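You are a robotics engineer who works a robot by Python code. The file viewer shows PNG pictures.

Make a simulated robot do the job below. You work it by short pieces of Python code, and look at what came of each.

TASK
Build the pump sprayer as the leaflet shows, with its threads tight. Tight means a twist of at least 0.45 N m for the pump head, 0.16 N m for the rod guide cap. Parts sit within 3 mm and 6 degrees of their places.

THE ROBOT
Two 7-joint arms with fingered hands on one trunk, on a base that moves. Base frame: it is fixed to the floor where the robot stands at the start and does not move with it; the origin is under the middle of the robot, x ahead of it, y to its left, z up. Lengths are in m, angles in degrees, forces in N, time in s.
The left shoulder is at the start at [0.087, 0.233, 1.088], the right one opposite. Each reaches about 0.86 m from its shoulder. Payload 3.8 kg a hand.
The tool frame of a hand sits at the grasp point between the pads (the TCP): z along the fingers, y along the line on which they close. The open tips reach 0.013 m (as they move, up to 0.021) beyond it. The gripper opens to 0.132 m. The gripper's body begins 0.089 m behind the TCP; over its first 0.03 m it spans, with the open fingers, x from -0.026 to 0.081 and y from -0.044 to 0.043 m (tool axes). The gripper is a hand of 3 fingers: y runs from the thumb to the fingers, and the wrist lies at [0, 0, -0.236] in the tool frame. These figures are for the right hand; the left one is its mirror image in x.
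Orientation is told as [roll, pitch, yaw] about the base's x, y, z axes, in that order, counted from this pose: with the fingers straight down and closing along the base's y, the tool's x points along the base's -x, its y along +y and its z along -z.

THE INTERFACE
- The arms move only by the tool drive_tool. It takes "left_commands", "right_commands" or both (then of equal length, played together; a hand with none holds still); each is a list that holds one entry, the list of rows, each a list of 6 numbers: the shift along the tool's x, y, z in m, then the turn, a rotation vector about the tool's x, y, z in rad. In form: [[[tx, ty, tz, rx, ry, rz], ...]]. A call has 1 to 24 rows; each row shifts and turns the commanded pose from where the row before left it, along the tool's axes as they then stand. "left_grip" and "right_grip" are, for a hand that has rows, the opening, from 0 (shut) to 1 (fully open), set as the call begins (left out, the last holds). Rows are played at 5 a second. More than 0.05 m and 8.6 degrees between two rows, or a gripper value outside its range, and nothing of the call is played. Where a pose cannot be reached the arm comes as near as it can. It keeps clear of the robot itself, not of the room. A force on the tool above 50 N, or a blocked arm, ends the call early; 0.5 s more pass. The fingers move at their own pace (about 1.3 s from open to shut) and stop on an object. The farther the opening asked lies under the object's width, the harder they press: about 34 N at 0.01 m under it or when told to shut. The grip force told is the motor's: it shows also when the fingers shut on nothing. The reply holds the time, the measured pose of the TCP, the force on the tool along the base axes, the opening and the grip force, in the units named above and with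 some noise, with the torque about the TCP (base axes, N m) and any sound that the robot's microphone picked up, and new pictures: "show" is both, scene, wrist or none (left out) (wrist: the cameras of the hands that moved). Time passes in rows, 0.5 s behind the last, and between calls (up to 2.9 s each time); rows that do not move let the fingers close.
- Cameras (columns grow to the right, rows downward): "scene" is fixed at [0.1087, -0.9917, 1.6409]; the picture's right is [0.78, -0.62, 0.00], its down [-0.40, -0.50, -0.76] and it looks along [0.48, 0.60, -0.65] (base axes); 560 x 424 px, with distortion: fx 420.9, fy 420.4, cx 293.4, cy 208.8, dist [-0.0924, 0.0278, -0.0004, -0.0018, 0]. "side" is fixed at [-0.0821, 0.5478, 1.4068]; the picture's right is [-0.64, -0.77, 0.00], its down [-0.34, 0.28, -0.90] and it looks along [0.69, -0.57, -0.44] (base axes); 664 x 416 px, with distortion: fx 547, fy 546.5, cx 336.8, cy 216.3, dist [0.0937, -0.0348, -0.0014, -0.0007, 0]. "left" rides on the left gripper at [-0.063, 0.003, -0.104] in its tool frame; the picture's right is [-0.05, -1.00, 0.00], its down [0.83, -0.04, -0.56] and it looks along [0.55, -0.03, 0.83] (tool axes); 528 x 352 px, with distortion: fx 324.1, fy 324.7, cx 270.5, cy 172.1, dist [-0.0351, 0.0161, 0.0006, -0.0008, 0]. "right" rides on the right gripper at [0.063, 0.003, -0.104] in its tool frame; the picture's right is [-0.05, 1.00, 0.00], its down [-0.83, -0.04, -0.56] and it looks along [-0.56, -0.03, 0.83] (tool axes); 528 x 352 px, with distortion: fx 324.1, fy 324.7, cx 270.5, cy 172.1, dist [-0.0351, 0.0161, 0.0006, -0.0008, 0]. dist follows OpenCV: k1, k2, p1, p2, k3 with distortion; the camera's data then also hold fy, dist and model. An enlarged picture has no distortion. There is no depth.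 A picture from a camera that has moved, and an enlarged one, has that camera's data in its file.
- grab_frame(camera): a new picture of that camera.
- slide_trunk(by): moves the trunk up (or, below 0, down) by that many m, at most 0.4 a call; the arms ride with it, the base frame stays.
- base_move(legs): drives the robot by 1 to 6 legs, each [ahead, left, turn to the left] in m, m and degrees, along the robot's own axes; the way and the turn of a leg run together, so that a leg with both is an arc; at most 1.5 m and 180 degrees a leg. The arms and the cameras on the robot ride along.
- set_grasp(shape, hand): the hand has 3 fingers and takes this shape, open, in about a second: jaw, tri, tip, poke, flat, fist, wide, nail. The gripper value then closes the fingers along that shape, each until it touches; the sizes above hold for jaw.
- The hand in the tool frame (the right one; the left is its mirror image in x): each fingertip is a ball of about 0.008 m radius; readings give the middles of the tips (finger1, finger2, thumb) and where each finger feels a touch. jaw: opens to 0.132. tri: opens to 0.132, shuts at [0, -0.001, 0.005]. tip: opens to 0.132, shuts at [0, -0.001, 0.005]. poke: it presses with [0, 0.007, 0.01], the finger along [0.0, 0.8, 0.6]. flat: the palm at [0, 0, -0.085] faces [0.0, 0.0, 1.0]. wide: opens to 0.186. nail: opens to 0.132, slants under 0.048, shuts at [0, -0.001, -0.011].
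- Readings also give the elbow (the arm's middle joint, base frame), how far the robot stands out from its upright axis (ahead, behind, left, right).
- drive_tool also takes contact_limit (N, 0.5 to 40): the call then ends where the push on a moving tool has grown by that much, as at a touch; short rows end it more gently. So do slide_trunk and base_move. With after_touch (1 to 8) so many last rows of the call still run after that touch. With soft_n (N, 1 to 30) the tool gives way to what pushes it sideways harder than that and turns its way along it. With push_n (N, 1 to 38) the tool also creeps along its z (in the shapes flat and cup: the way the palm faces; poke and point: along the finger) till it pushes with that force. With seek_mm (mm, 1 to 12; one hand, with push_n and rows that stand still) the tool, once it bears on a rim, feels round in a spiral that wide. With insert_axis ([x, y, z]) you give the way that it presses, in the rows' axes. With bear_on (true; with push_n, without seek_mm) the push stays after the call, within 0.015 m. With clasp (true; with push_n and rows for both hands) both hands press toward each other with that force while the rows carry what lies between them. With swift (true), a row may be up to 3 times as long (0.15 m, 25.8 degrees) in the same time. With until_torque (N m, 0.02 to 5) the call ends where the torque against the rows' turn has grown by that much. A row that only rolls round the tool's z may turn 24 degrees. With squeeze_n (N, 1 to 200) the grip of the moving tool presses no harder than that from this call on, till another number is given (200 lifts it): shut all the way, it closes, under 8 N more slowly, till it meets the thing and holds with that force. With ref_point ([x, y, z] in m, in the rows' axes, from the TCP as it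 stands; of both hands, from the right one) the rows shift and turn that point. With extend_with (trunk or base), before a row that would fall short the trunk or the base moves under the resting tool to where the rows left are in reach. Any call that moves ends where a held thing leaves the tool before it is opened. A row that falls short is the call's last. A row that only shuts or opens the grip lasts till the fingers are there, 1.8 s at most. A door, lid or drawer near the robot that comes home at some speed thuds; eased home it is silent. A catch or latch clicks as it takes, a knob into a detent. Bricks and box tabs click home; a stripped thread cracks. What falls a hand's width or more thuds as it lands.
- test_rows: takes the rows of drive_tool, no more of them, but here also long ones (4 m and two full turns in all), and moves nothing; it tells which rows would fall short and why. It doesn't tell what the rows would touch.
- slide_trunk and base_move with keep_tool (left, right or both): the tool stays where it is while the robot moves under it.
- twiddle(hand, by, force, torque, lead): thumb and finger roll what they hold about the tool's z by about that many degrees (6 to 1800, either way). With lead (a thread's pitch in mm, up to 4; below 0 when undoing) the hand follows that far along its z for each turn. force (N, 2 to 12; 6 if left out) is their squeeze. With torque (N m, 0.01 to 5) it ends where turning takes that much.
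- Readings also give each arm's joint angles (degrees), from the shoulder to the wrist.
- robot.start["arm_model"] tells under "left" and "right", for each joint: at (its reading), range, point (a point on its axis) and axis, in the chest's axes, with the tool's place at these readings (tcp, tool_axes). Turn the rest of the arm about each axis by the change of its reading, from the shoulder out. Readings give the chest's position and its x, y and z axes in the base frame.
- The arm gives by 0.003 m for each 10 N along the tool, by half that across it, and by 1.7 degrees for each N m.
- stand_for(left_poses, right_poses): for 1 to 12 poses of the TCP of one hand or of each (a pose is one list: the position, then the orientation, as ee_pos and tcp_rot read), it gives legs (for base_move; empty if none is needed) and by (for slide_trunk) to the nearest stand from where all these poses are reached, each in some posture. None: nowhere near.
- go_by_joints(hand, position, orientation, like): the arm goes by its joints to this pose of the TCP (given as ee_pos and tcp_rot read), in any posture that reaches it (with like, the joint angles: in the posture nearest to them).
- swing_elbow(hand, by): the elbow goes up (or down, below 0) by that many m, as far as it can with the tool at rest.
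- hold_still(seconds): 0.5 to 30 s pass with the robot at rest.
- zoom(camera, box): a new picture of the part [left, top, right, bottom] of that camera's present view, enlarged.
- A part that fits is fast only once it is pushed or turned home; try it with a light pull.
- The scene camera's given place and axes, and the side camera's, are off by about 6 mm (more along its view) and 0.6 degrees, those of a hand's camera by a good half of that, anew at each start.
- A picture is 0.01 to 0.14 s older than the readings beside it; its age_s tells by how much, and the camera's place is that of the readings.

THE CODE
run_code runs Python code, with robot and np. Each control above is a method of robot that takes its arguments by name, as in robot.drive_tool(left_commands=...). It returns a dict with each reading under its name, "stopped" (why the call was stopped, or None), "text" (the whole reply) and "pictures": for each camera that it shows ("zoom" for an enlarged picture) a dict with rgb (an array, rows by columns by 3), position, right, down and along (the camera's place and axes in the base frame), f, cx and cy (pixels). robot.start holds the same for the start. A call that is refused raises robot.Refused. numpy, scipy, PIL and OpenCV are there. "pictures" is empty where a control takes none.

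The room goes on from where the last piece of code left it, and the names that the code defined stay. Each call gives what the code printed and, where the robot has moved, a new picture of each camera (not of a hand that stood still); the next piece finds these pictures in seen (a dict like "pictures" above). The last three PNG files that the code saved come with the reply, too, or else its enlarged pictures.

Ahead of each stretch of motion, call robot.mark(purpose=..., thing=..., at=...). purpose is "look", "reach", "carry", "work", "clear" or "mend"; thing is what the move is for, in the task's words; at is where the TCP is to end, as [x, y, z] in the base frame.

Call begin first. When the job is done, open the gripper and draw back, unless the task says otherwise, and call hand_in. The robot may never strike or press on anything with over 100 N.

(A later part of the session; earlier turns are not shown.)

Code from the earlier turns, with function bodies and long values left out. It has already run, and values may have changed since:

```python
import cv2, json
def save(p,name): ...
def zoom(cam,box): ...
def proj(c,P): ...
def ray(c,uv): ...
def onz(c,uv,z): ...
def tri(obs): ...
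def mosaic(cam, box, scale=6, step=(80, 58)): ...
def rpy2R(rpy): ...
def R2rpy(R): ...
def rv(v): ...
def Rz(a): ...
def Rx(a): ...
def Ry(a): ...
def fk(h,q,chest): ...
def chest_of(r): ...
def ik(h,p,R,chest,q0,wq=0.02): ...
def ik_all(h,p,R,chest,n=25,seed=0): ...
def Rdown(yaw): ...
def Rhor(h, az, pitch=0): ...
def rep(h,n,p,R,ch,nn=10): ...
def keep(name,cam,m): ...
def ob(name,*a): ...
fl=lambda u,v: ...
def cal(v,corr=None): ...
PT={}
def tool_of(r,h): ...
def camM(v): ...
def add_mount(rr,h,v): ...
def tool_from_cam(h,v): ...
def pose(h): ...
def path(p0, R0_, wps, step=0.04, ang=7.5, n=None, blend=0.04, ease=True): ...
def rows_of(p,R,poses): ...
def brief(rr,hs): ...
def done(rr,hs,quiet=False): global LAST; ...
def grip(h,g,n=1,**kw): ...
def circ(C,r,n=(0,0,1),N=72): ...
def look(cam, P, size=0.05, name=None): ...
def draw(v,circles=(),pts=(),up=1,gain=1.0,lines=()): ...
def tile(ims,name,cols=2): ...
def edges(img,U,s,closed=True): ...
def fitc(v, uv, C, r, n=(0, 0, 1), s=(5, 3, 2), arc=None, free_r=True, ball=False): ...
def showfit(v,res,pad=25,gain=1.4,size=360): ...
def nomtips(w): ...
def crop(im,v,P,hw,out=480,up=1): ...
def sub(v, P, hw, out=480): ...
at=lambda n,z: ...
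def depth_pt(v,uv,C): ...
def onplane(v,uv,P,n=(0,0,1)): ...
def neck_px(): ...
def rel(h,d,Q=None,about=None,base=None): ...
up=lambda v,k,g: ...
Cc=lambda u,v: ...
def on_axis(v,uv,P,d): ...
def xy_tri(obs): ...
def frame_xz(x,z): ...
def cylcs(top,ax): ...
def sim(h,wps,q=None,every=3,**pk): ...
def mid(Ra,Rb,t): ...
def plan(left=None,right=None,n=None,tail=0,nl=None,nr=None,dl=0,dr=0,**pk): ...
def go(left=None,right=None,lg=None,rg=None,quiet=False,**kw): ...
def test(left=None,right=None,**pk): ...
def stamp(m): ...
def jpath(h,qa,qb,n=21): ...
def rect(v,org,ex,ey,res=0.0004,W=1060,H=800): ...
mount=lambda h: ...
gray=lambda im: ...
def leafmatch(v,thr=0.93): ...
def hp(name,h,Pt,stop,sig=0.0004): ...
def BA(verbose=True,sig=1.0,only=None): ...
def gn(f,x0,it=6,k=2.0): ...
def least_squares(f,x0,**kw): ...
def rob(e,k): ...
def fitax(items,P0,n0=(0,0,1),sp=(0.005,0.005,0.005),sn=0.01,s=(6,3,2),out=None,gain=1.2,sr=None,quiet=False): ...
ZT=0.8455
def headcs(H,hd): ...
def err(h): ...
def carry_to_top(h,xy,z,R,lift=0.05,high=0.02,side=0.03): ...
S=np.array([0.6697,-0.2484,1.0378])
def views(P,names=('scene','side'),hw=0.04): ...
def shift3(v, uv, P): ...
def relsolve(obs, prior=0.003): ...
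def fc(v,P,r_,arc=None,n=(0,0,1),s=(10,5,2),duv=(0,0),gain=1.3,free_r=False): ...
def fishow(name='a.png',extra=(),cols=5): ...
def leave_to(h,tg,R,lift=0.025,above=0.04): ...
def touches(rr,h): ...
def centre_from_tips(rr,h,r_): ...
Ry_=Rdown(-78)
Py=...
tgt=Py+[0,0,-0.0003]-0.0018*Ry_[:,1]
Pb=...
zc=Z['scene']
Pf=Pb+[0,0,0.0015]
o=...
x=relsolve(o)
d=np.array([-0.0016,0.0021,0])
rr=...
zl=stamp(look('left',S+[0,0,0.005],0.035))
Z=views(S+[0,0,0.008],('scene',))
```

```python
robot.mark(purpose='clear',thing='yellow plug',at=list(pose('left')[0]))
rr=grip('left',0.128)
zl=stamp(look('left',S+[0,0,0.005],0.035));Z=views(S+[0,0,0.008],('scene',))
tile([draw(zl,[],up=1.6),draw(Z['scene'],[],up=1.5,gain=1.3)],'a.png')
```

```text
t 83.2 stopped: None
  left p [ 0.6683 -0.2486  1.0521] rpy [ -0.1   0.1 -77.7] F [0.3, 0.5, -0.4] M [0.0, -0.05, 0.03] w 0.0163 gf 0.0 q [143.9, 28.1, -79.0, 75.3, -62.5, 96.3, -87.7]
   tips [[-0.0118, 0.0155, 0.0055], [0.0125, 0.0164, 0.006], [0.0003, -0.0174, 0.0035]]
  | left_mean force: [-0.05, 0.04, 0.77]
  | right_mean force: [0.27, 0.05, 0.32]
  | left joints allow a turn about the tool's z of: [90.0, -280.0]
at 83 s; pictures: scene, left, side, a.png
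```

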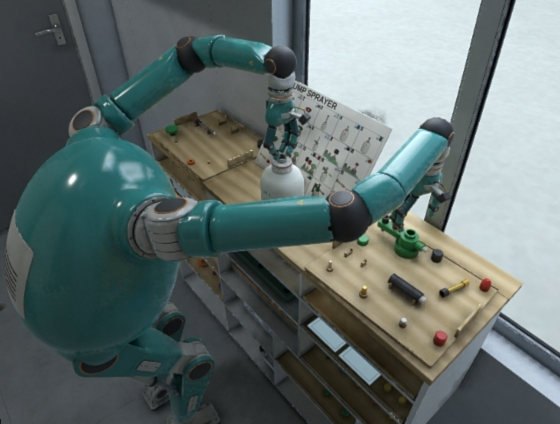

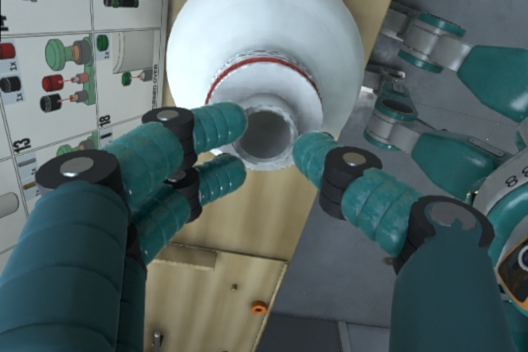

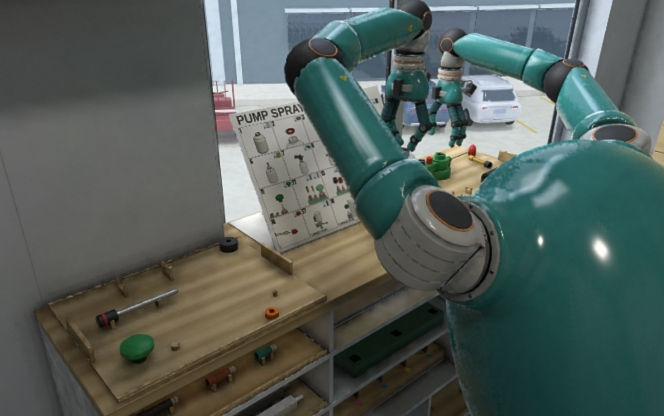

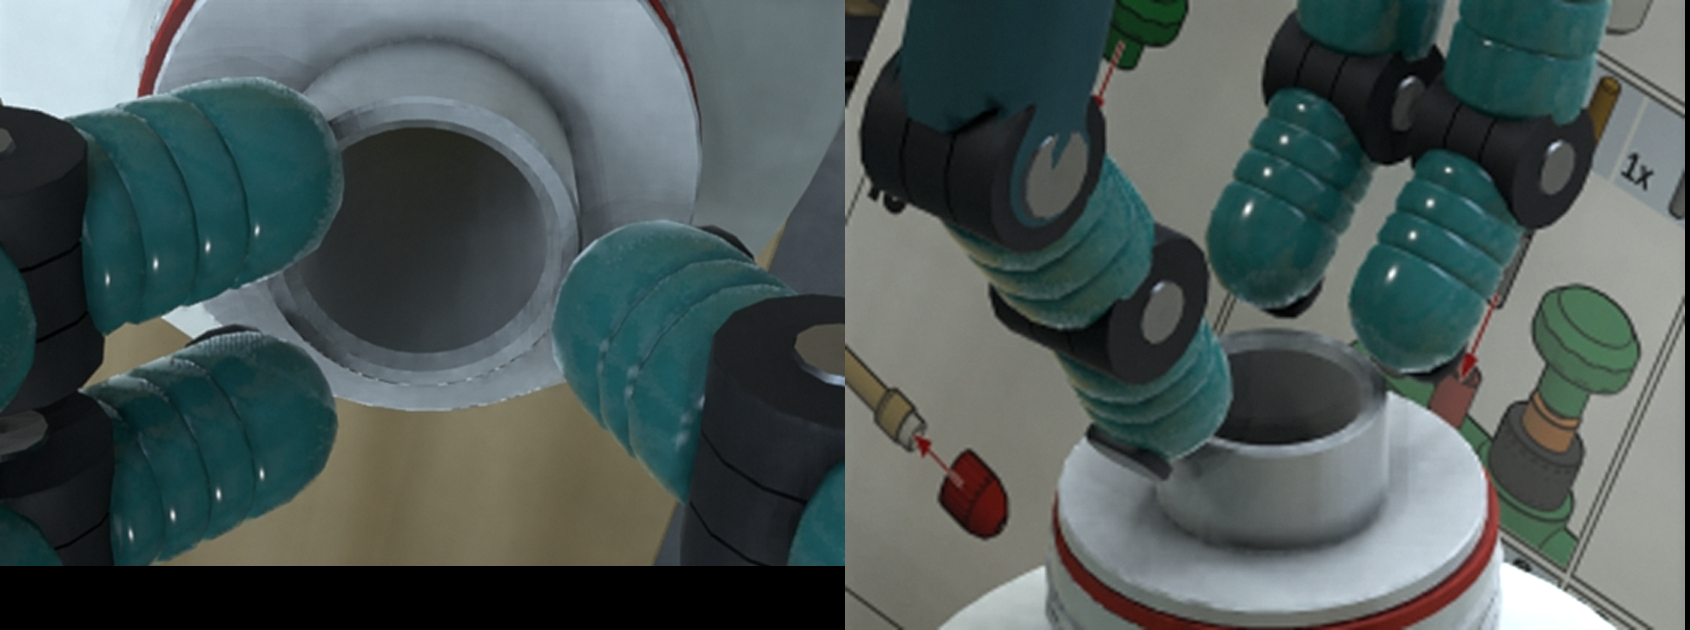

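```python
z18=zoom('left',[60,10,200,125]);save(cv2.resize(np.rot90(z18['rgb'],1).copy(),None,fx=2,fy=2,interpolation=cv2.INTER_CUBIC),'b.png')
stamp(keep('R7','right',mosaic('right',[200,0,400,250],scale=4)));ims=[]
Hh,_=fitax([('R7',0,0.0128,None),('R7',-0.0012,0.0113,(20,160)),('R7',-0.0125,0.0245,[(20,70),(150,230)]),('R7',-0.043,0.0325,[(-20,70),(130,200)])],PT['head']-err('right')*[0,0,1],sp=(0.003,0.003,0.0005),s=(8,4,2),out=ims,sr=0.5)
Hk,_=fitax([('R7',0,0.0095,(170,370)),('R7',0,0.0065,None)],PT['blacksock']-err('right')*[0,0,1],sp=(0.003,0.003,0.0005),s=(6,4,2),out=ims,sr=0.5)
Hr,_=fitax([('R7',0,0.0085,(170,370)),('R7',0,0.0052,None)],PT['redsock']-err('right')*[0,0,1],sp=(0.003,0.003,0.0005),s=(6,4,2),out=ims,sr=0.5)
print(np.linalg.norm((Hk-Hh)[:2]),np.linalg.norm((Hr-Hh)[:2]),np.degrees(np.arctan2(*(Hk-Hh)[[1,0]])),np.degrees(np.arctan2(*(Hr-Hh)[[1,0]])))
Bo=PT['bottle'];ims.append(draw(sub('mS2',[Bo[0],Bo[1],0.93],0.115,600),[([Bo[0],Bo[1],z],0.06) for z in (0.841,0.85,0.905,0.96,0.975)],gain=1.3))
tile(ims,'a.png',2)
```

```text
fit [ 0.8317 -0.5721  0.9106] axis [-0. -0.  1.] tilt 0.0 err [0.98, 0.88, 1.24, 1.16] ('dr', array([ 0.47, -0.63,  0.28,  0.07]))
fit [ 0.8273 -0.4907  0.911 ] axis [0. 0. 1.] tilt 0.0 err [0.5, 0.32] ('dr', array([0.23, 0.43]))
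fit [ 0.8299 -0.5247  0.911 ] axis [0. 0. 1.] tilt 0.0 err [0.57, 0.46] ('dr', array([-0.14,  0.1 ]))
0.08159882968607393 0.04751023017539016 93.07703710474705 92.12734727637732
at 83 s; pictures: b.png, a.png
```

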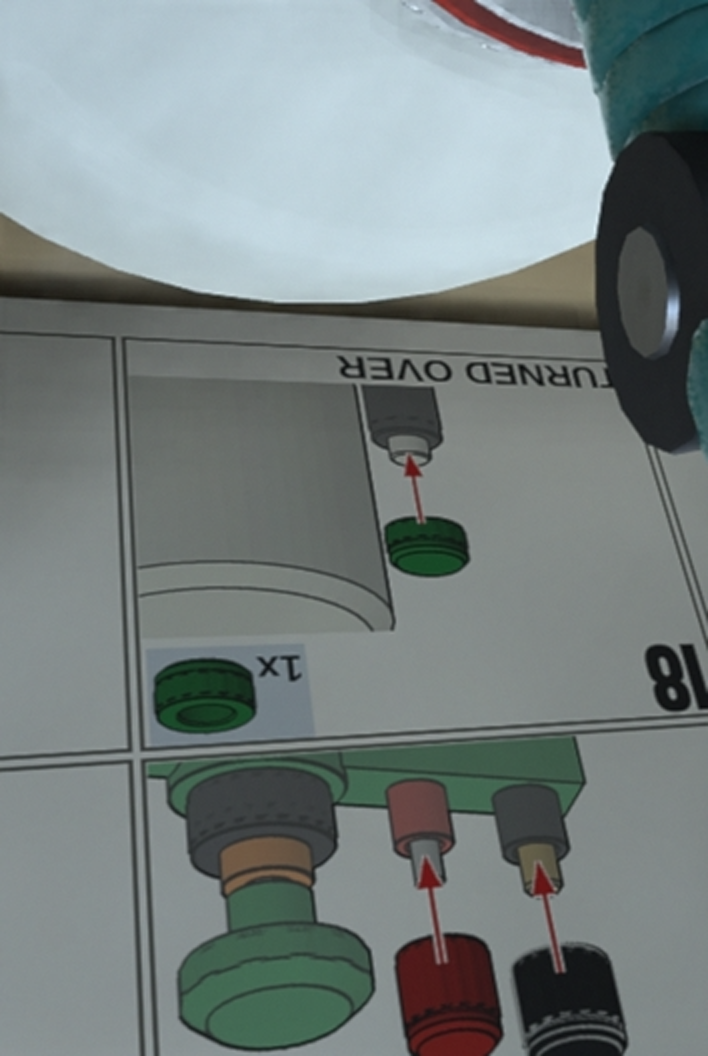

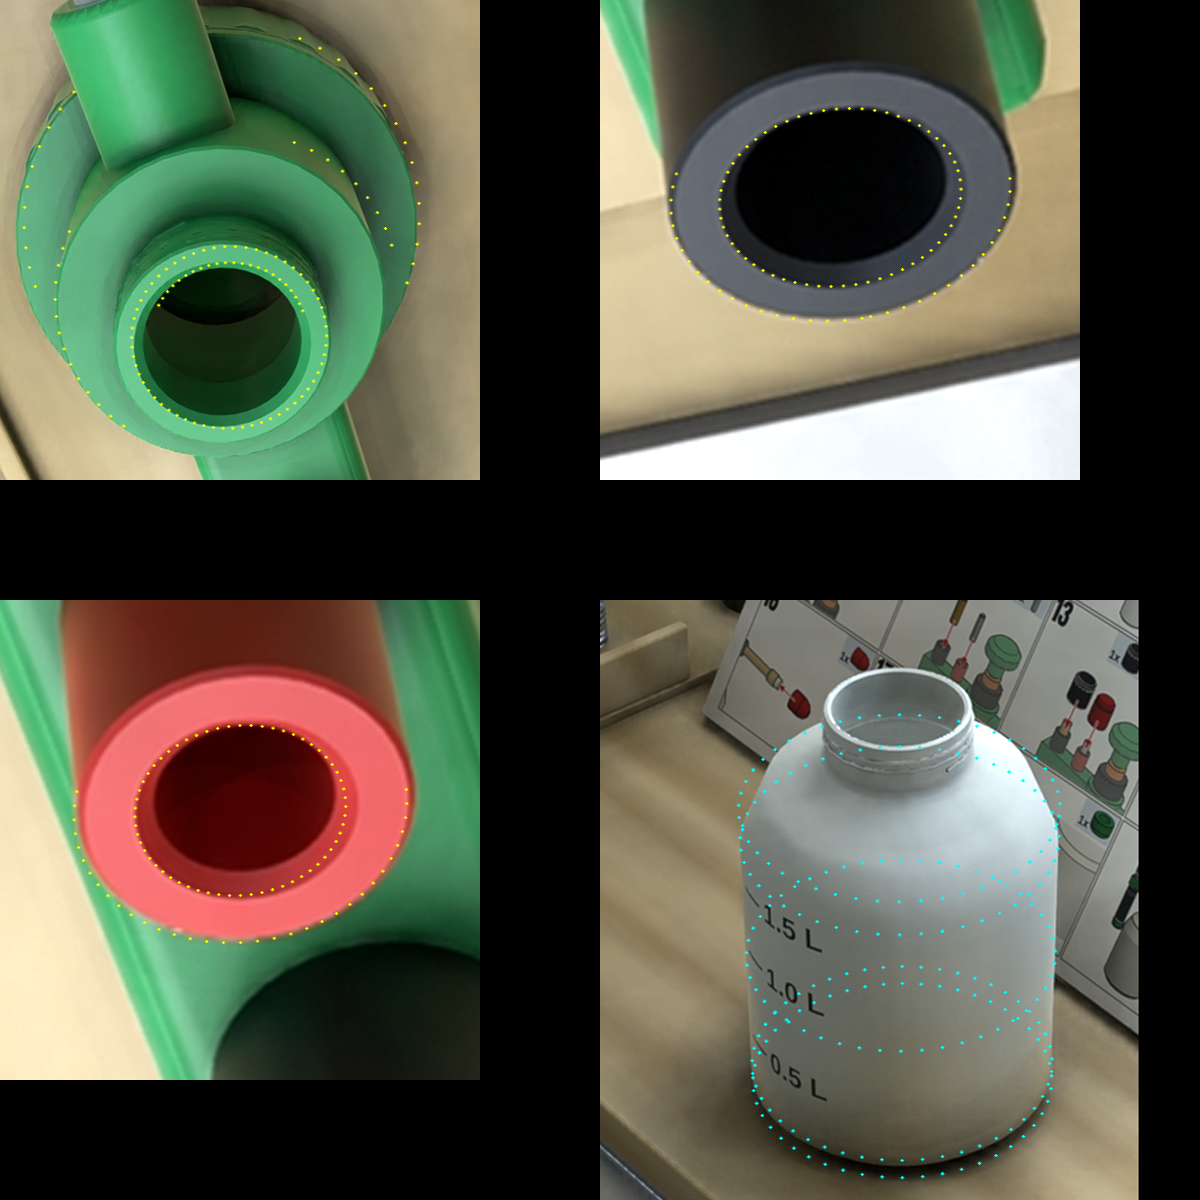

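```python
ims=[]
Hh,_=fitax([('R7',0,0.0122,None),('R7',-0.0012,0.011,(20,160)),('R7',-0.0125,0.0235,[(-20,70),(150,230)]),('R7',-0.041,0.032,[(-20,70),(130,200)])],Hh+[0.0012,0.0006,0],sp=(0.003,0.003,0.0005),s=(5,3,2),out=ims,sr=0.5)
print(np.linalg.norm((Hk-Hh)[:2]),np.linalg.norm((Hr-Hh)[:2]),np.degrees(np.arctan2(*(Hk-Hh)[[1,0]])),np.degrees(np.arctan2(*(Hr-Hh)[[1,0]])))
hd=Hk-Hh;hd[2]=0;hd/=np.linalg.norm(hd)
def headcs(H,hd):
    Z=np.array([0,0,1.])
    return [(H,0.0122),(H-0.0125*Z,0.0235),(H-0.041*Z,0.032),(H-0.064*Z,0.032),(H+0.081*hd,0.0097),(H+0.047*hd,0.0085),
      (H-0.0235*Z-0.044*hd,0.0095,hd),(H-0.0235*Z-0.055*hd,0.0058,hd),(H+0.081*hd-0.049*Z,0.0058)]
ims+=[draw(sub('mT',Hh+0.015*hd-[0,0,0.03],0.085,700),headcs(Hh,hd),gain=1.5),draw(sub('R1',Hh+0.015*hd-[0,0,0.03],0.085,700),headcs(Hh,hd),gain=1.3),draw(sub('sd9',Hh+0.015*hd-[0,0,0.03],0.085,700),headcs(Hh,hd),gain=1.5)]
tile(ims,'a.png',2)
```

```text
fit [ 0.8329 -0.5712  0.9109] axis [0. 0. 1.] tilt 0.0 err [0.96, 0.39, 0.36, 0.23] ('dr', array([-0.45,  0.18,  0.06,  0.86]))
0.08073471500016617 0.04663212035676849 93.9752245147145 93.66449694929267
at 83 s; pictures: a.png
```

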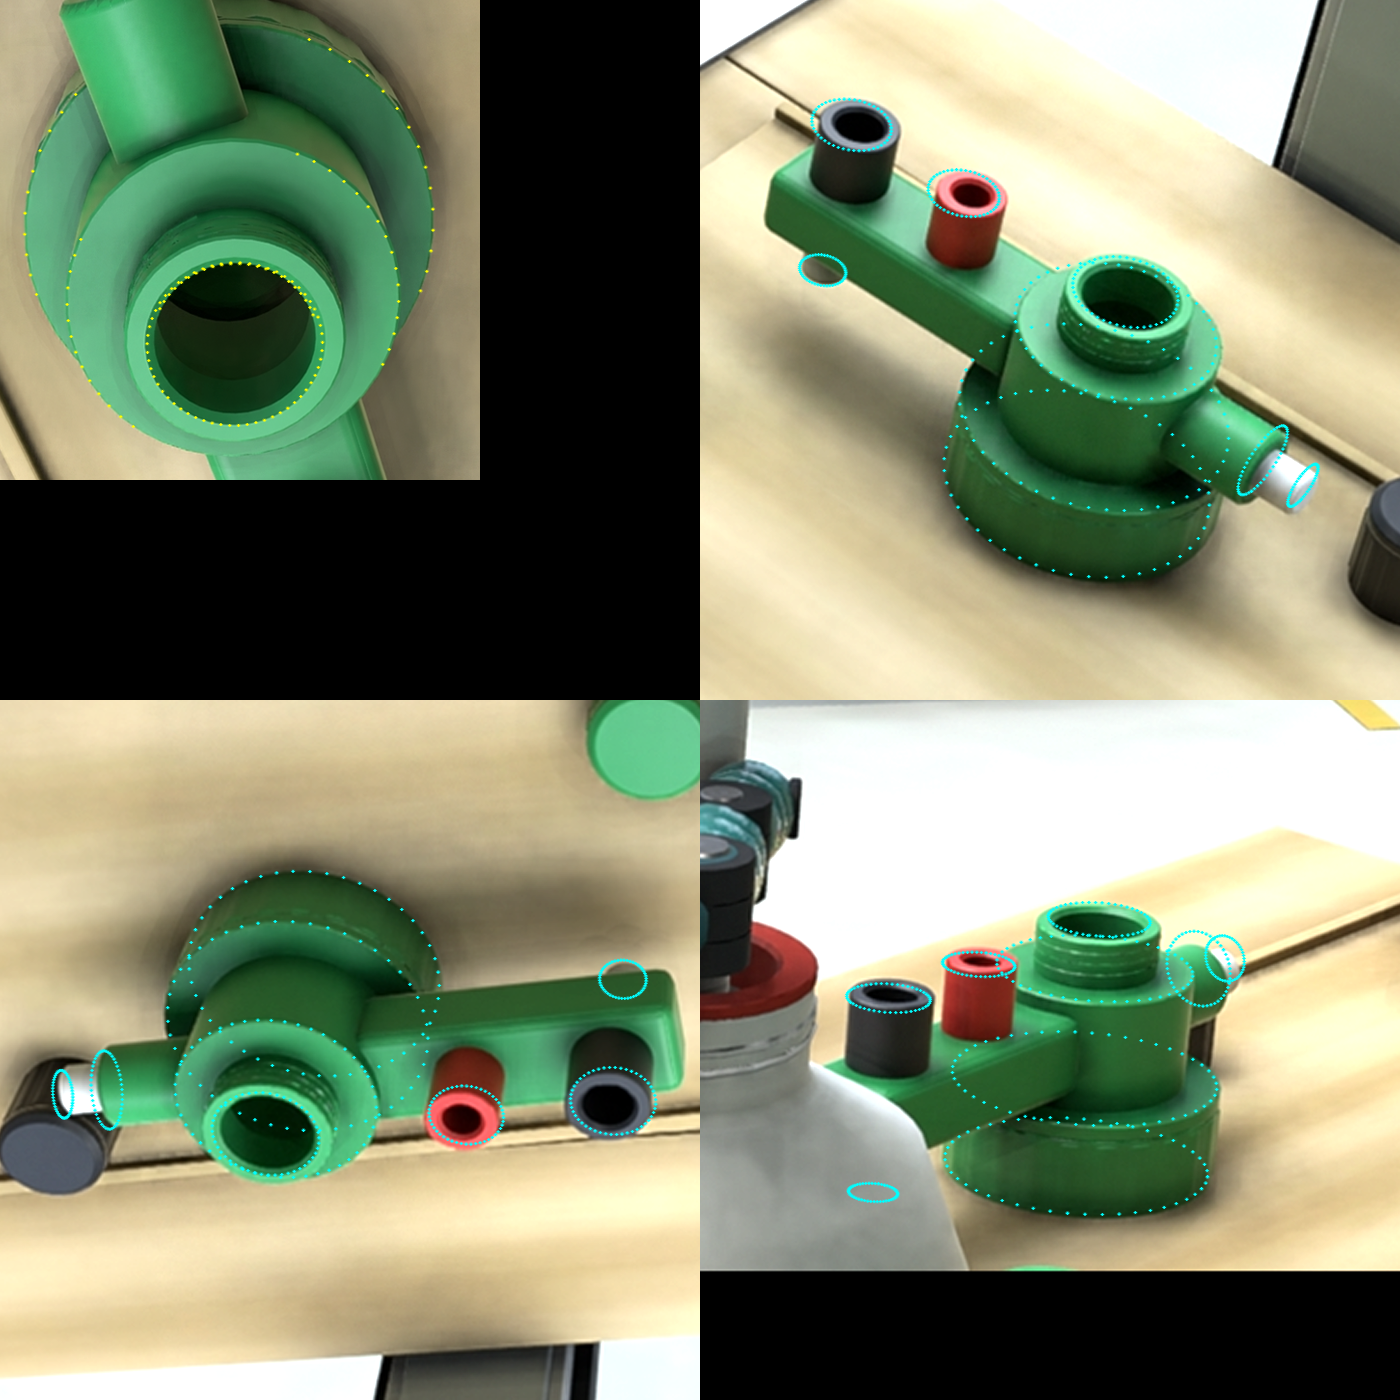

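```python
pl,Rl=pose('left');pr,Rr=pose('right')
Rv=Rhor('left',-84,4);Bx=np.array([0.6694,-0.2483,0])
pv=Bx+[0,0,1.04]-0.085*Rv[:,2]
wl=[(pl+[0,0.008,0.018],Rl),(pl+[-0.005,0.055,0.015],mid(Rl,Rv,0.5)),(pv,Rv)]
Rg=Rdown(77.3);tg=np.r_[Hh[:2],0.867]-0.001*Rg[:,1]
sim('left',wl);t=test(left=wl,right=[(tg,Rg)],nr=6)
robot.mark(purpose='reach',thing='pump head',at=list(tg))
rr=go(left=wl,right=[(tg,Rg)],lg=1.0,nr=7)
tile([draw(look('scene',tg,0.09),gain=1.3),draw(look('right',Hh-[0,0,0.03],0.07),gain=1.0)],'a.png')
```

```text
0 [ 0.668 -0.241  1.065] [144.  30. -78.  76. -62.  96. -88.] elbow [0.59 0.05 1.25] wrist [ 0.67 -0.24  1.3 ] err 0.0
3 [ 0.666 -0.216  1.068] [135.  49. -71.  99. -65.  77. -85.] elbow [0.59 0.16 1.22] wrist [ 0.65 -0.12  1.29] err 0.0
6 [ 0.663 -0.192  1.065] [121.  65. -63. 116. -69.  55. -89.] elbow [0.57 0.26 1.17] wrist [ 0.64 -0.03  1.23] err 0.0
9 [ 0.662 -0.177  1.055] [ 100.   74.  -55.  126.  -67.   30. -104.] elbow [0.53 0.32 1.1 ] wrist [0.64 0.04 1.14] err 0.0
12 [ 0.661 -0.164  1.046] [  72.   68.  -37.  127.  -56.   22. -130.] elbow [0.51 0.33 1.  ] wrist [0.64 0.07 1.06] err 0.0
13 rows; every row is in reach
left fingertips at the last pose, as now bent (base frame): [[0.677, -0.169, 1.058], [0.678, -0.168, 1.034], [0.643, -0.17, 1.046]]
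right fingertips at the last pose, as now bent (base frame): [[0.783, -0.574, 0.863], [0.788, -0.55, 0.863], [0.886, -0.585, 0.863]]
t 86.4 stopped: None
  left p [ 0.6608 -0.1641  1.0464] rpy [  2.  -85.8 -86. ] F [0.1, -0.2, 0.6] M [0.01, 0.02, 0.01] w 0.1302 gf 0.1 q [72.2, 69.1, -38.5, 126.8, -54.1, 21.5, -132.0]
   tips [[-0.0118, 0.074, 0.0049], [0.012, 0.0742, 0.0049], [0.0001, -0.0746, 0.0043]]
  right p [ 0.8351 -0.5715  0.8685] rpy [-0.2  0.1 77.1] F [-0.1, 0.1, 0.5] M [-0.02, -0.01, 0.0] w 0.0861 gf 0.0 q [102.8, 74.4, -73.8, 64.1, 96.4, -88.2, -153.7]
   tips [[0.0126, 0.0517, 0.0046], [-0.0118, 0.051, 0.0048], [-0.0011, -0.0521, 0.0052]]
  | left joints allow a turn about the tool's z of: [60.0, -360.0]
  | right joints allow a turn about the tool's z of: [320.0, -10.0]
at 86 s; pictures: scene, right, left, side, a.png
```

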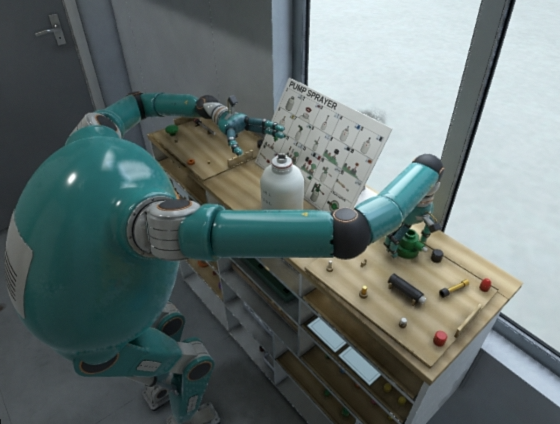

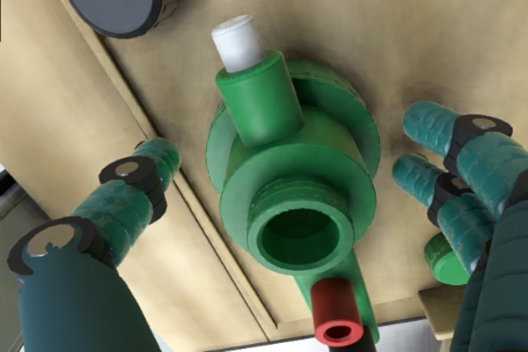

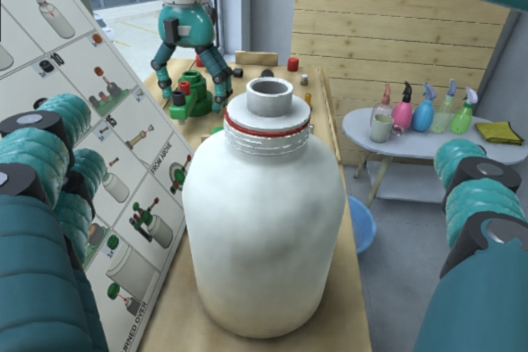

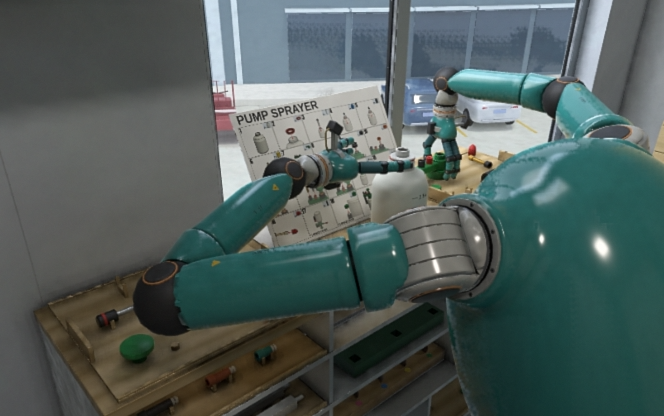

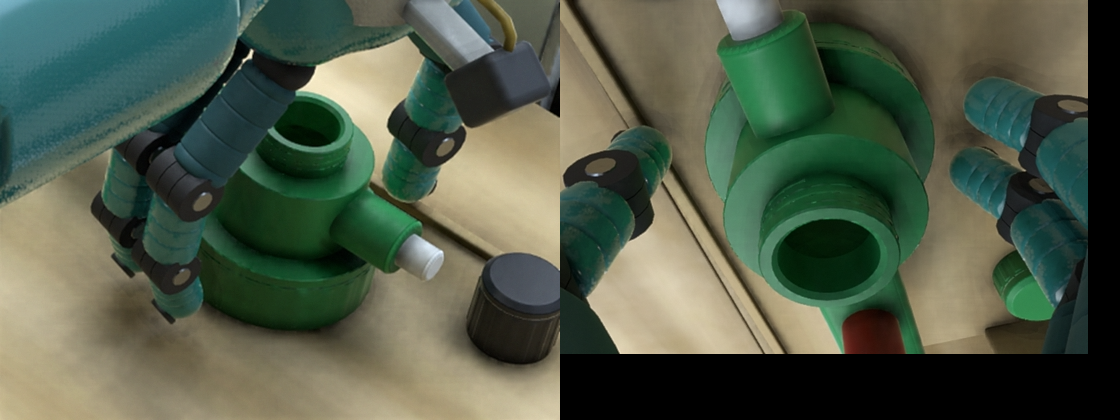

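```python
rr=grip('right',0.0,squeeze_n=30)
p,R=pose('right');ims=[]
stamp(keep('R8','right',mosaic('right',[180,0,410,352],scale=3)))
Hh2,nh=fitax([('R8',0,0.012,(200,340)),('R8',-0.0012,0.011,(20,160)),('R8',-0.0125,0.0235,[(-20,70),(130,210)]),('R8',-0.041,0.0328,[(-10,70),(150,190)])],p+R@[0,0.002,-0.043],sp=(0.003,0.003,0.001),sn=0.5,s=(14,8,4,2),out=ims,sr=0.2)
offH=R.T@(Hh2-p);print('head top in tool',offH,R.T@nh,centre_from_tips(rr,'right',0.0328))
zl=stamp(look('left',S,0.05));zc=look('scene',S,0.05)
S1,_=fitax([(zc,0,0.0122,(200,340)),(zc,-0.0005,0.0138,(10,170)),(zl,0,0.0122,(200,340)),(zl,-0.0005,0.0138,(10,170))],S,s=(8,4,2),out=ims,gain=1)
tile(ims,'a.png',3)
```

```text
t 88.3 stopped: None
  right p [ 0.8349 -0.5714  0.868 ] rpy [-0.2  0.1 77.1] F [-0.3, 0.3, 0.0] M [-0.01, 0.0, -0.01] w 0.0567 gf 29.7 q [102.8, 74.4, -73.8, 64.2, 96.4, -88.2, -153.6]
   tips [[0.0124, 0.0355, 0.005], [-0.0122, 0.0358, 0.0054], [-0.0003, -0.038, 0.0041]]
  | left_mean force: [0.02, 0.05, 0.12]
  | right_mean force: [-0.17, -0.12, 0.23]
  | right_touch: [[0.0093, 0.0305, 0.0044], [-0.0099, 0.0311, 0.0041], [0.0008, -0.0332, 0.0026]]
  | right joints allow a turn about the tool's z of: [320.0, -10.0]
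fit [ 0.8339 -0.5712  0.9109] axis [-0.0077 -0.0002  1.    ] tilt 0.4 err [0.88, 1.08, 1.02, 0.79] ('dr', array([-0.07,  0.1 ,  0.05, -0.01]))
head top in tool [ 0.      0.001  -0.0429] [ 0.0034  0.0042 -1.    ] [-0.0003  0.0004 -0.003 ]
fit [ 0.6692 -0.249   1.0382] axis [-0. -0.  1.] tilt 0.0 err [0.5, 0.25, 0.74, 1.24]
at 88 s; pictures: scene, right, side, a.png
```

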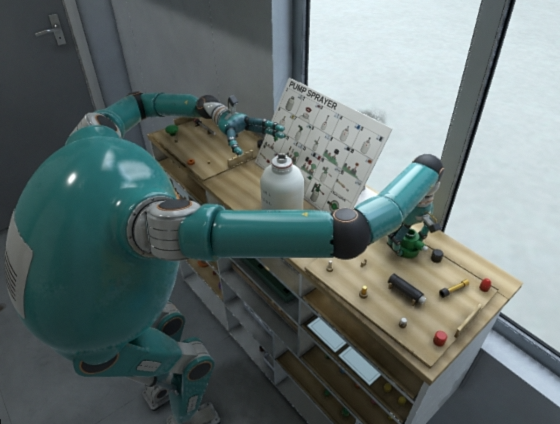

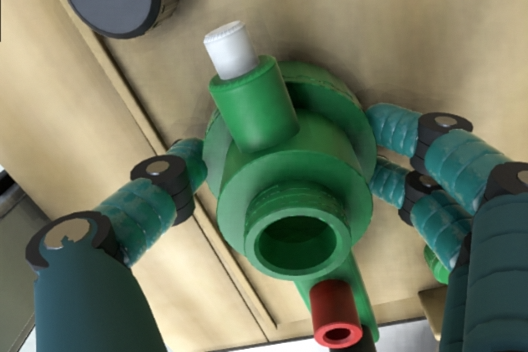

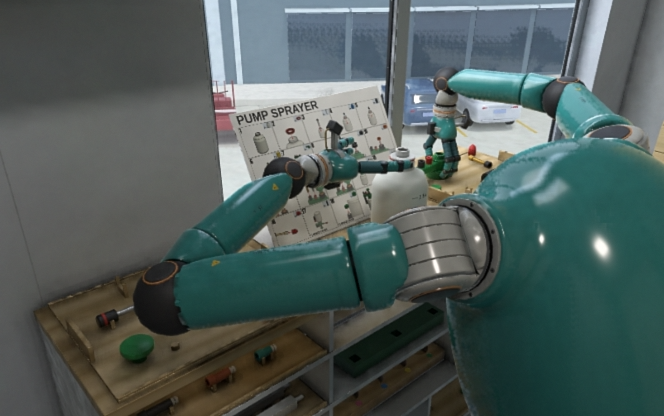

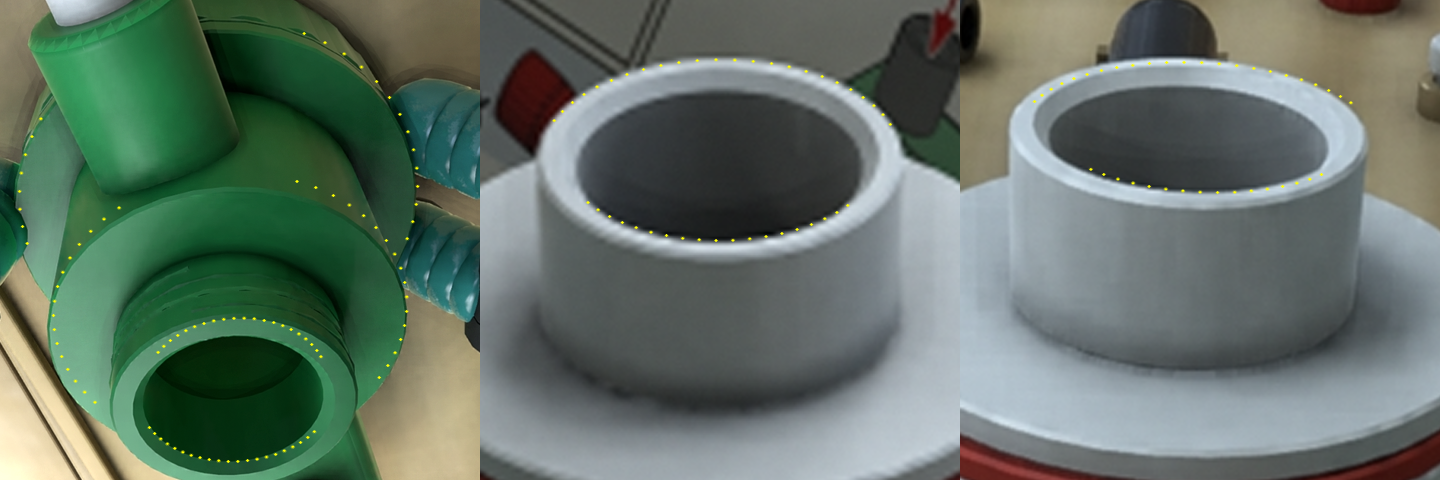

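```python
S=np.array([0.6693,-0.2488,1.038]);offH=np.array([0,0.0005,-0.0443]);offC=np.array([0,0.0005,0.021])
p,R=pose('right');Rs=Rdown(147)
hov=np.r_[S[:2],1.029]-Rs@offC
w=[(p+[0,0,0.07],R),([0.745,-0.47,1.04],Rdown(110)),(hov+[0.005,-0.06,0.035],Rs),(hov+[0,0,0.03],Rs),(hov,Rs)]
sim('right',w,blend=0.02);t=test(right=w,blend=0.02)
```

```text
0 [ 0.835 -0.571  0.889] [ 105.   75.  -73.   64.   97.  -91. -153.] elbow [ 0.54 -0.61  1.12] wrist [ 0.83 -0.57  1.13] err 0.0
3 [ 0.802 -0.534  0.976] [ 113.   80.  -71.   75.   99. -100. -156.] elbow [ 0.52 -0.62  1.15] wrist [ 0.8  -0.53  1.21] err 0.0
6 [ 0.744 -0.466  1.04 ] [ 119.   82.  -66.   91.  105. -108. -161.] elbow [ 0.51 -0.62  1.18] wrist [ 0.74 -0.47  1.28] err 0.0
9 [ 0.703 -0.373  1.067] [ 124.   75.  -63.  100.  111. -110. -164.] elbow [ 0.53 -0.59  1.19] wrist [ 0.7  -0.37  1.3 ] err 0.0
12 [ 0.672 -0.273  1.082] [ 129.   62.  -62.  101.  115. -109. -162.] elbow [ 0.57 -0.53  1.21] wrist [ 0.67 -0.27  1.32] err 0.0
14 [ 0.67  -0.248  1.05 ] [ 127.   59.  -63.  104.  113. -105. -159.] elbow [ 0.58 -0.52  1.2 ] wrist [ 0.67 -0.25  1.29] err 0.0
15 rows; every row is in reach
right fingertips at the last pose, as now bent (base frame): [[0.661, -0.288, 1.046], [0.64, -0.274, 1.046], [0.691, -0.219, 1.047]]
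at 88 s; pictures: scene, side
```

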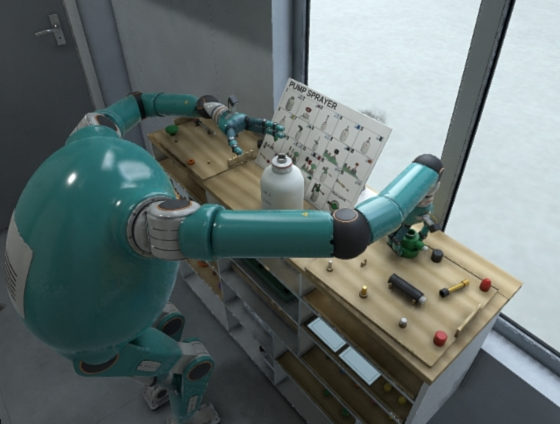

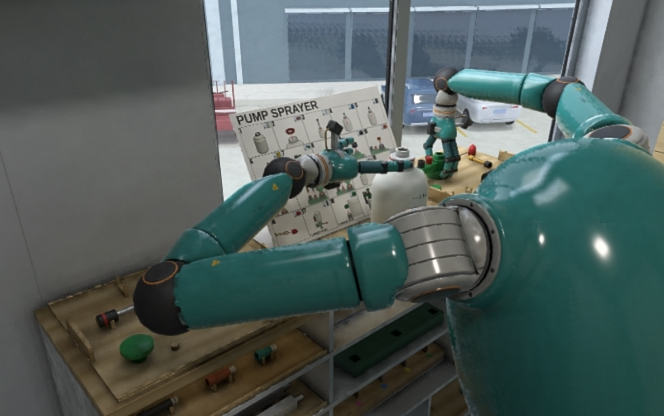

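```python
robot.mark(purpose='carry',thing='pump head',at=[S[0],S[1],1.03])
rr=go(right=w,blend=0.02,n=18)
p,R=pose('right');C=p+R@offC;print(C-S)
F=S-[0,0,0.015]
zl=stamp(look('left',F+[0,0,0.01],0.06));zs=look('side',F+[0,0,0.01],0.06);zc=look('scene',F+[0,0,0.01],0.07)
cs=[(C+[0,0,0.001],0.0328),(F-[0,0,0.003],0.027),(C+[0,0,0.0245],0.0328)]
tile([draw(zl,cs,up=1.6),draw(zs,cs,up=1.3),draw(zc,cs,up=1.2)],'a.png')
```

```text
t 92.3 stopped: None
  right p [ 0.6683 -0.2495  1.0507] rpy [  0.4  -0.  147.3] F [0.1, 0.0, -1.0] M [0.01, -0.01, 0.03] w 0.0564 gf 30.3 q [128.1, 59.6, -64.1, 103.2, 113.2, -105.6, -159.8]
   tips [[0.0124, 0.0346, 0.0049], [-0.0116, 0.0348, 0.0052], [-0.0003, -0.038, 0.0041]]
  | right_touch: [[0.0092, 0.0311, 0.0044], [-0.0102, 0.0304, 0.005], [0.0003, -0.0334, 0.0017]]
  | right joints allow a turn about the tool's z of: [350.0, -10.0]
[-0.0014 -0.0012 -0.0083]
at 92 s; pictures: scene, right, side, a.png
```

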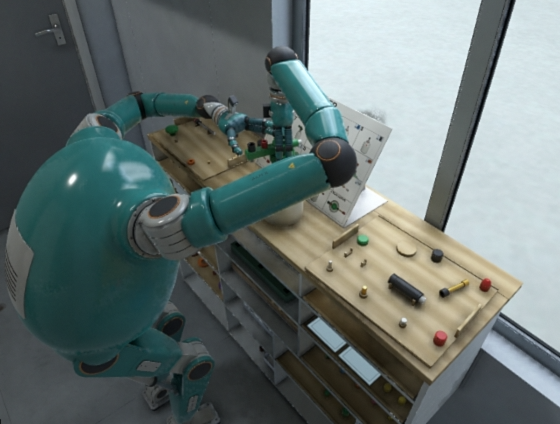

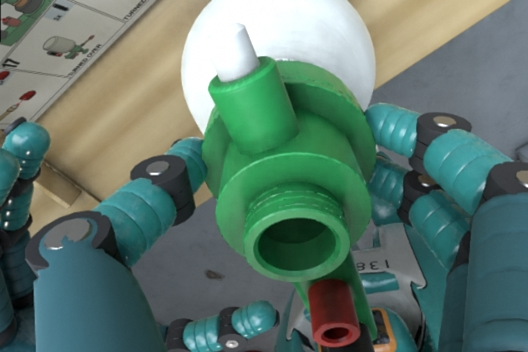

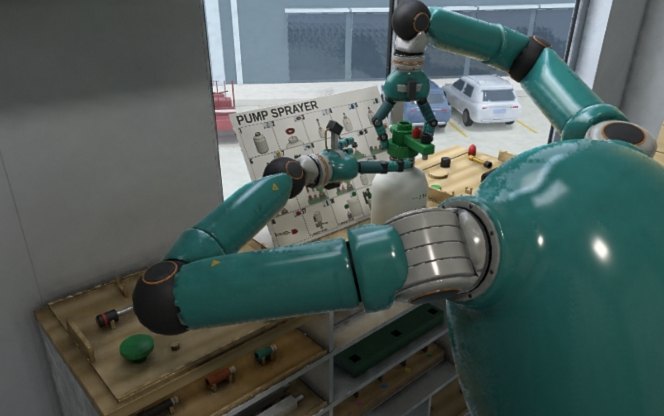

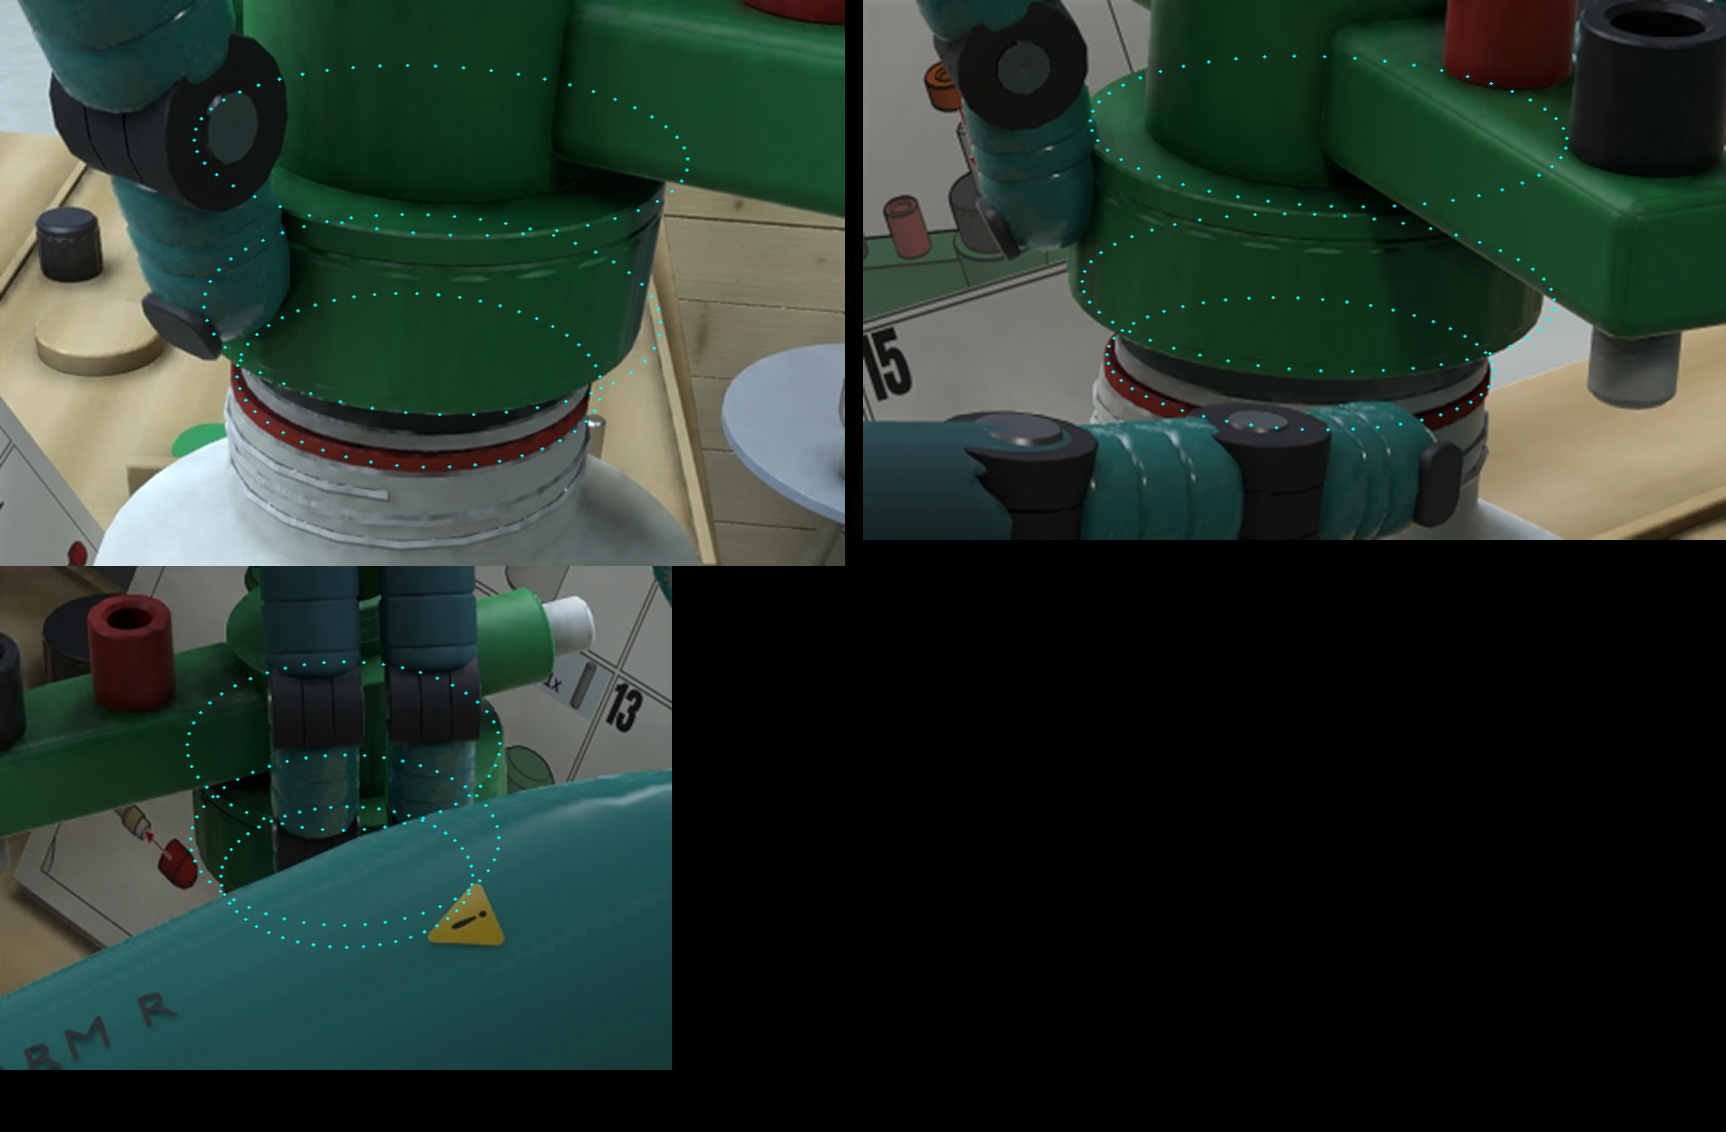

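```python
d=np.array([0,0.0007,0]);p,R=pose('right');Q=Rdown(147.3)@R.T
rr=go(right=[rel('right',d+[0,0,-0.003],Q,C),rel('right',d+[0,0,-0.026],Q,C)],step=0.004,blend=0.0005,ease=False,contact_limit=5)
zl=stamp(look('left',F+[0,0,0.0],0.06));zs=look('side',F+[0,0,0.0],0.06)
tile([draw(zl,[],up=1.6),draw(zs,[],up=1.3)],'a.png')
```

```text
t 94.1 stopped: stopped in row 7 (right hand): the force on the tool changed by as much as was asked; the commanded pose now lies on the row's line, as far along as the tool got
  right p [ 0.668  -0.2487  1.0362] rpy [  0.   -0.1 147.4] F [0.7, 0.4, -0.1] M [-0.1, 0.11, -0.03] w 0.0566 gf 29.6 q [126.2, 59.8, -64.0, 105.2, 111.8, -104.0, -159.1]
   tips [[0.0124, 0.0346, 0.0049], [-0.0116, 0.0348, 0.0052], [-0.0003, -0.038, 0.0041]]
  | right_touch: [[0.0079, 0.0309, 0.0059], [-0.0098, 0.0299, 0.0055], [0.0008, -0.0327, 0.003]]
  | right joints allow a turn about the tool's z of: [350.0, -10.0]
  | stopped in row 7 (right hand): the force on the tool changed by as much as was asked; the commanded pose now lies on the row's line, as far along as the tool got
at 94 s; pictures: scene, right, side, a.png
```

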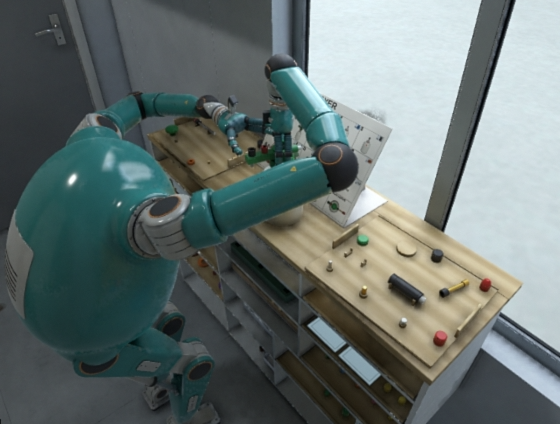

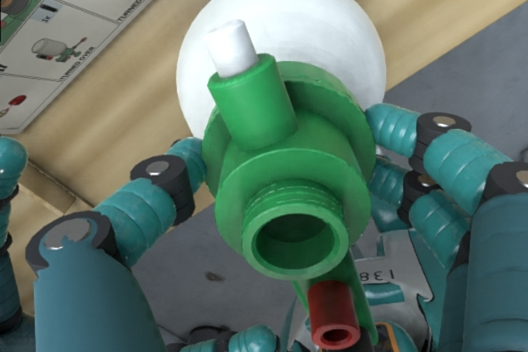

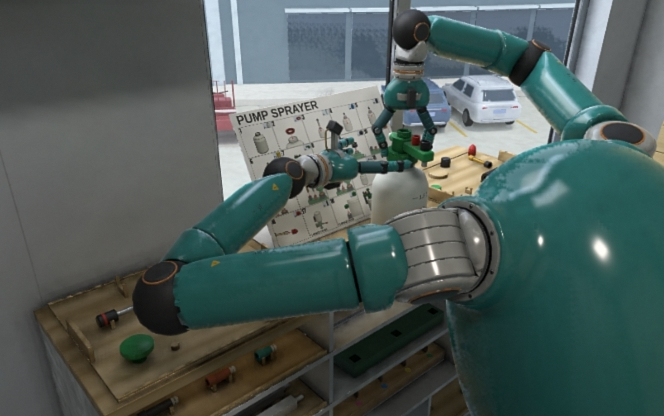

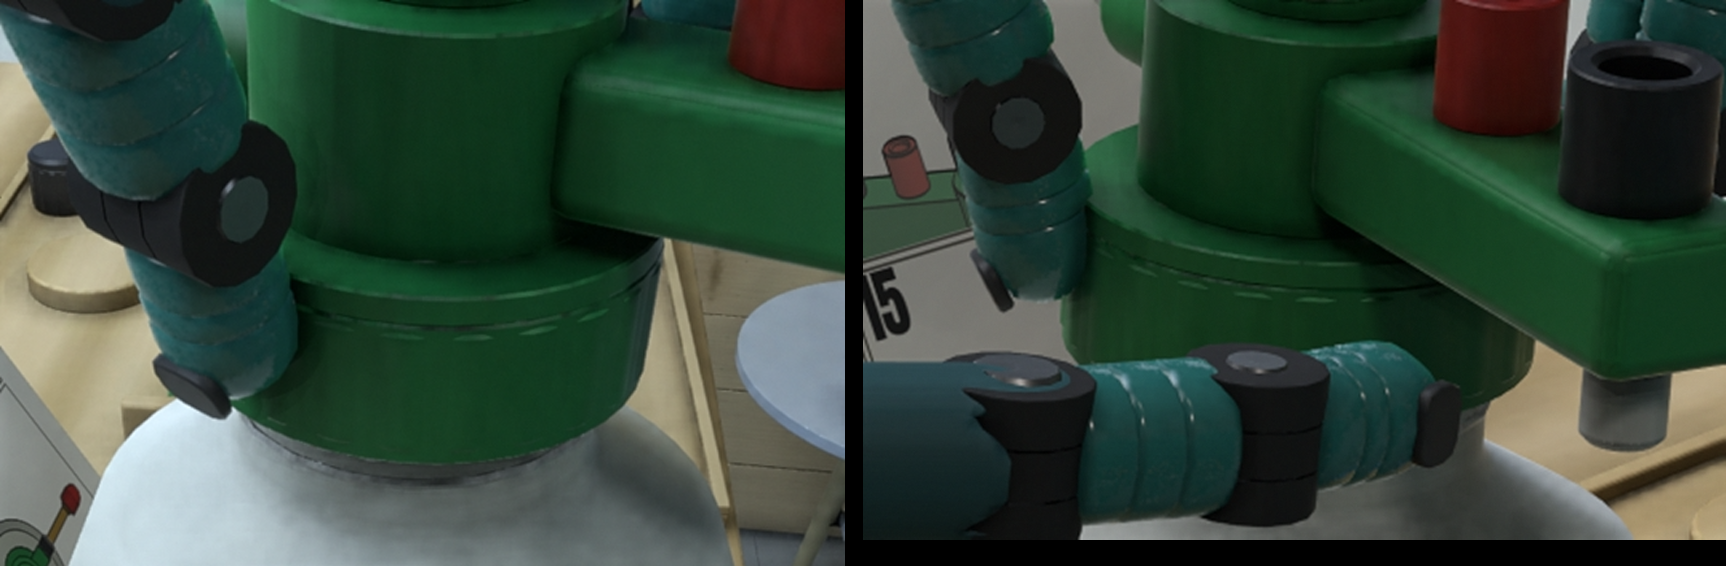

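```python
Rh=Rhor('left',-82,8);ph=np.r_[S[:2],0.907]-0.002*Rh[:,2]
pl,Rl=pose('left')
wl=[(ph-0.075*Rh[:,2]+[0,0,0.03],Rh),(ph-0.04*Rh[:,2],Rh),(ph,Rh)]
sim('left',wl,every=1,blend=0.03);t=test(left=wl)
```

```text
0 [ 0.661 -0.167  1.025] [  72.   69.  -41.  127.  -56.   20. -132.] elbow [0.51 0.33 1.  ] wrist [0.63 0.07 1.05] err 0.0
1 [ 0.66  -0.17   0.988] [  70.   68.  -45.  127.  -60.   18. -134.] elbow [0.5  0.33 0.99] wrist [0.63 0.06 1.01] err 0.0
2 [ 0.66  -0.177  0.953] [  69.   66.  -49.  126.  -63.   16. -135.] elbow [0.51 0.33 0.97] wrist [0.63 0.05 0.98] err 0.0
3 [ 0.662 -0.198  0.925] [  71.   62.  -55.  123.  -68.   12. -134.] elbow [0.52 0.31 0.96] wrist [0.63 0.03 0.96] err 0.0
4 [ 0.667 -0.23   0.91 ] [  78.   58.  -65.  120.  -72.    6. -130.] elbow [0.54 0.29 0.97] wrist [0.63 0.   0.94] err 0.0
5 [ 0.669 -0.247  0.907] [  83.   57.  -71.  118.  -72.    2. -128.] elbow [0.56 0.27 0.98] wrist [ 0.64 -0.01  0.94] err 0.0
6 rows; every row is in reach
left fingertips at the last pose, as now bent (base frame): [[0.743, -0.242, 0.919], [0.743, -0.239, 0.895], [0.595, -0.26, 0.907]]
at 94 s; pictures: scene, side
```

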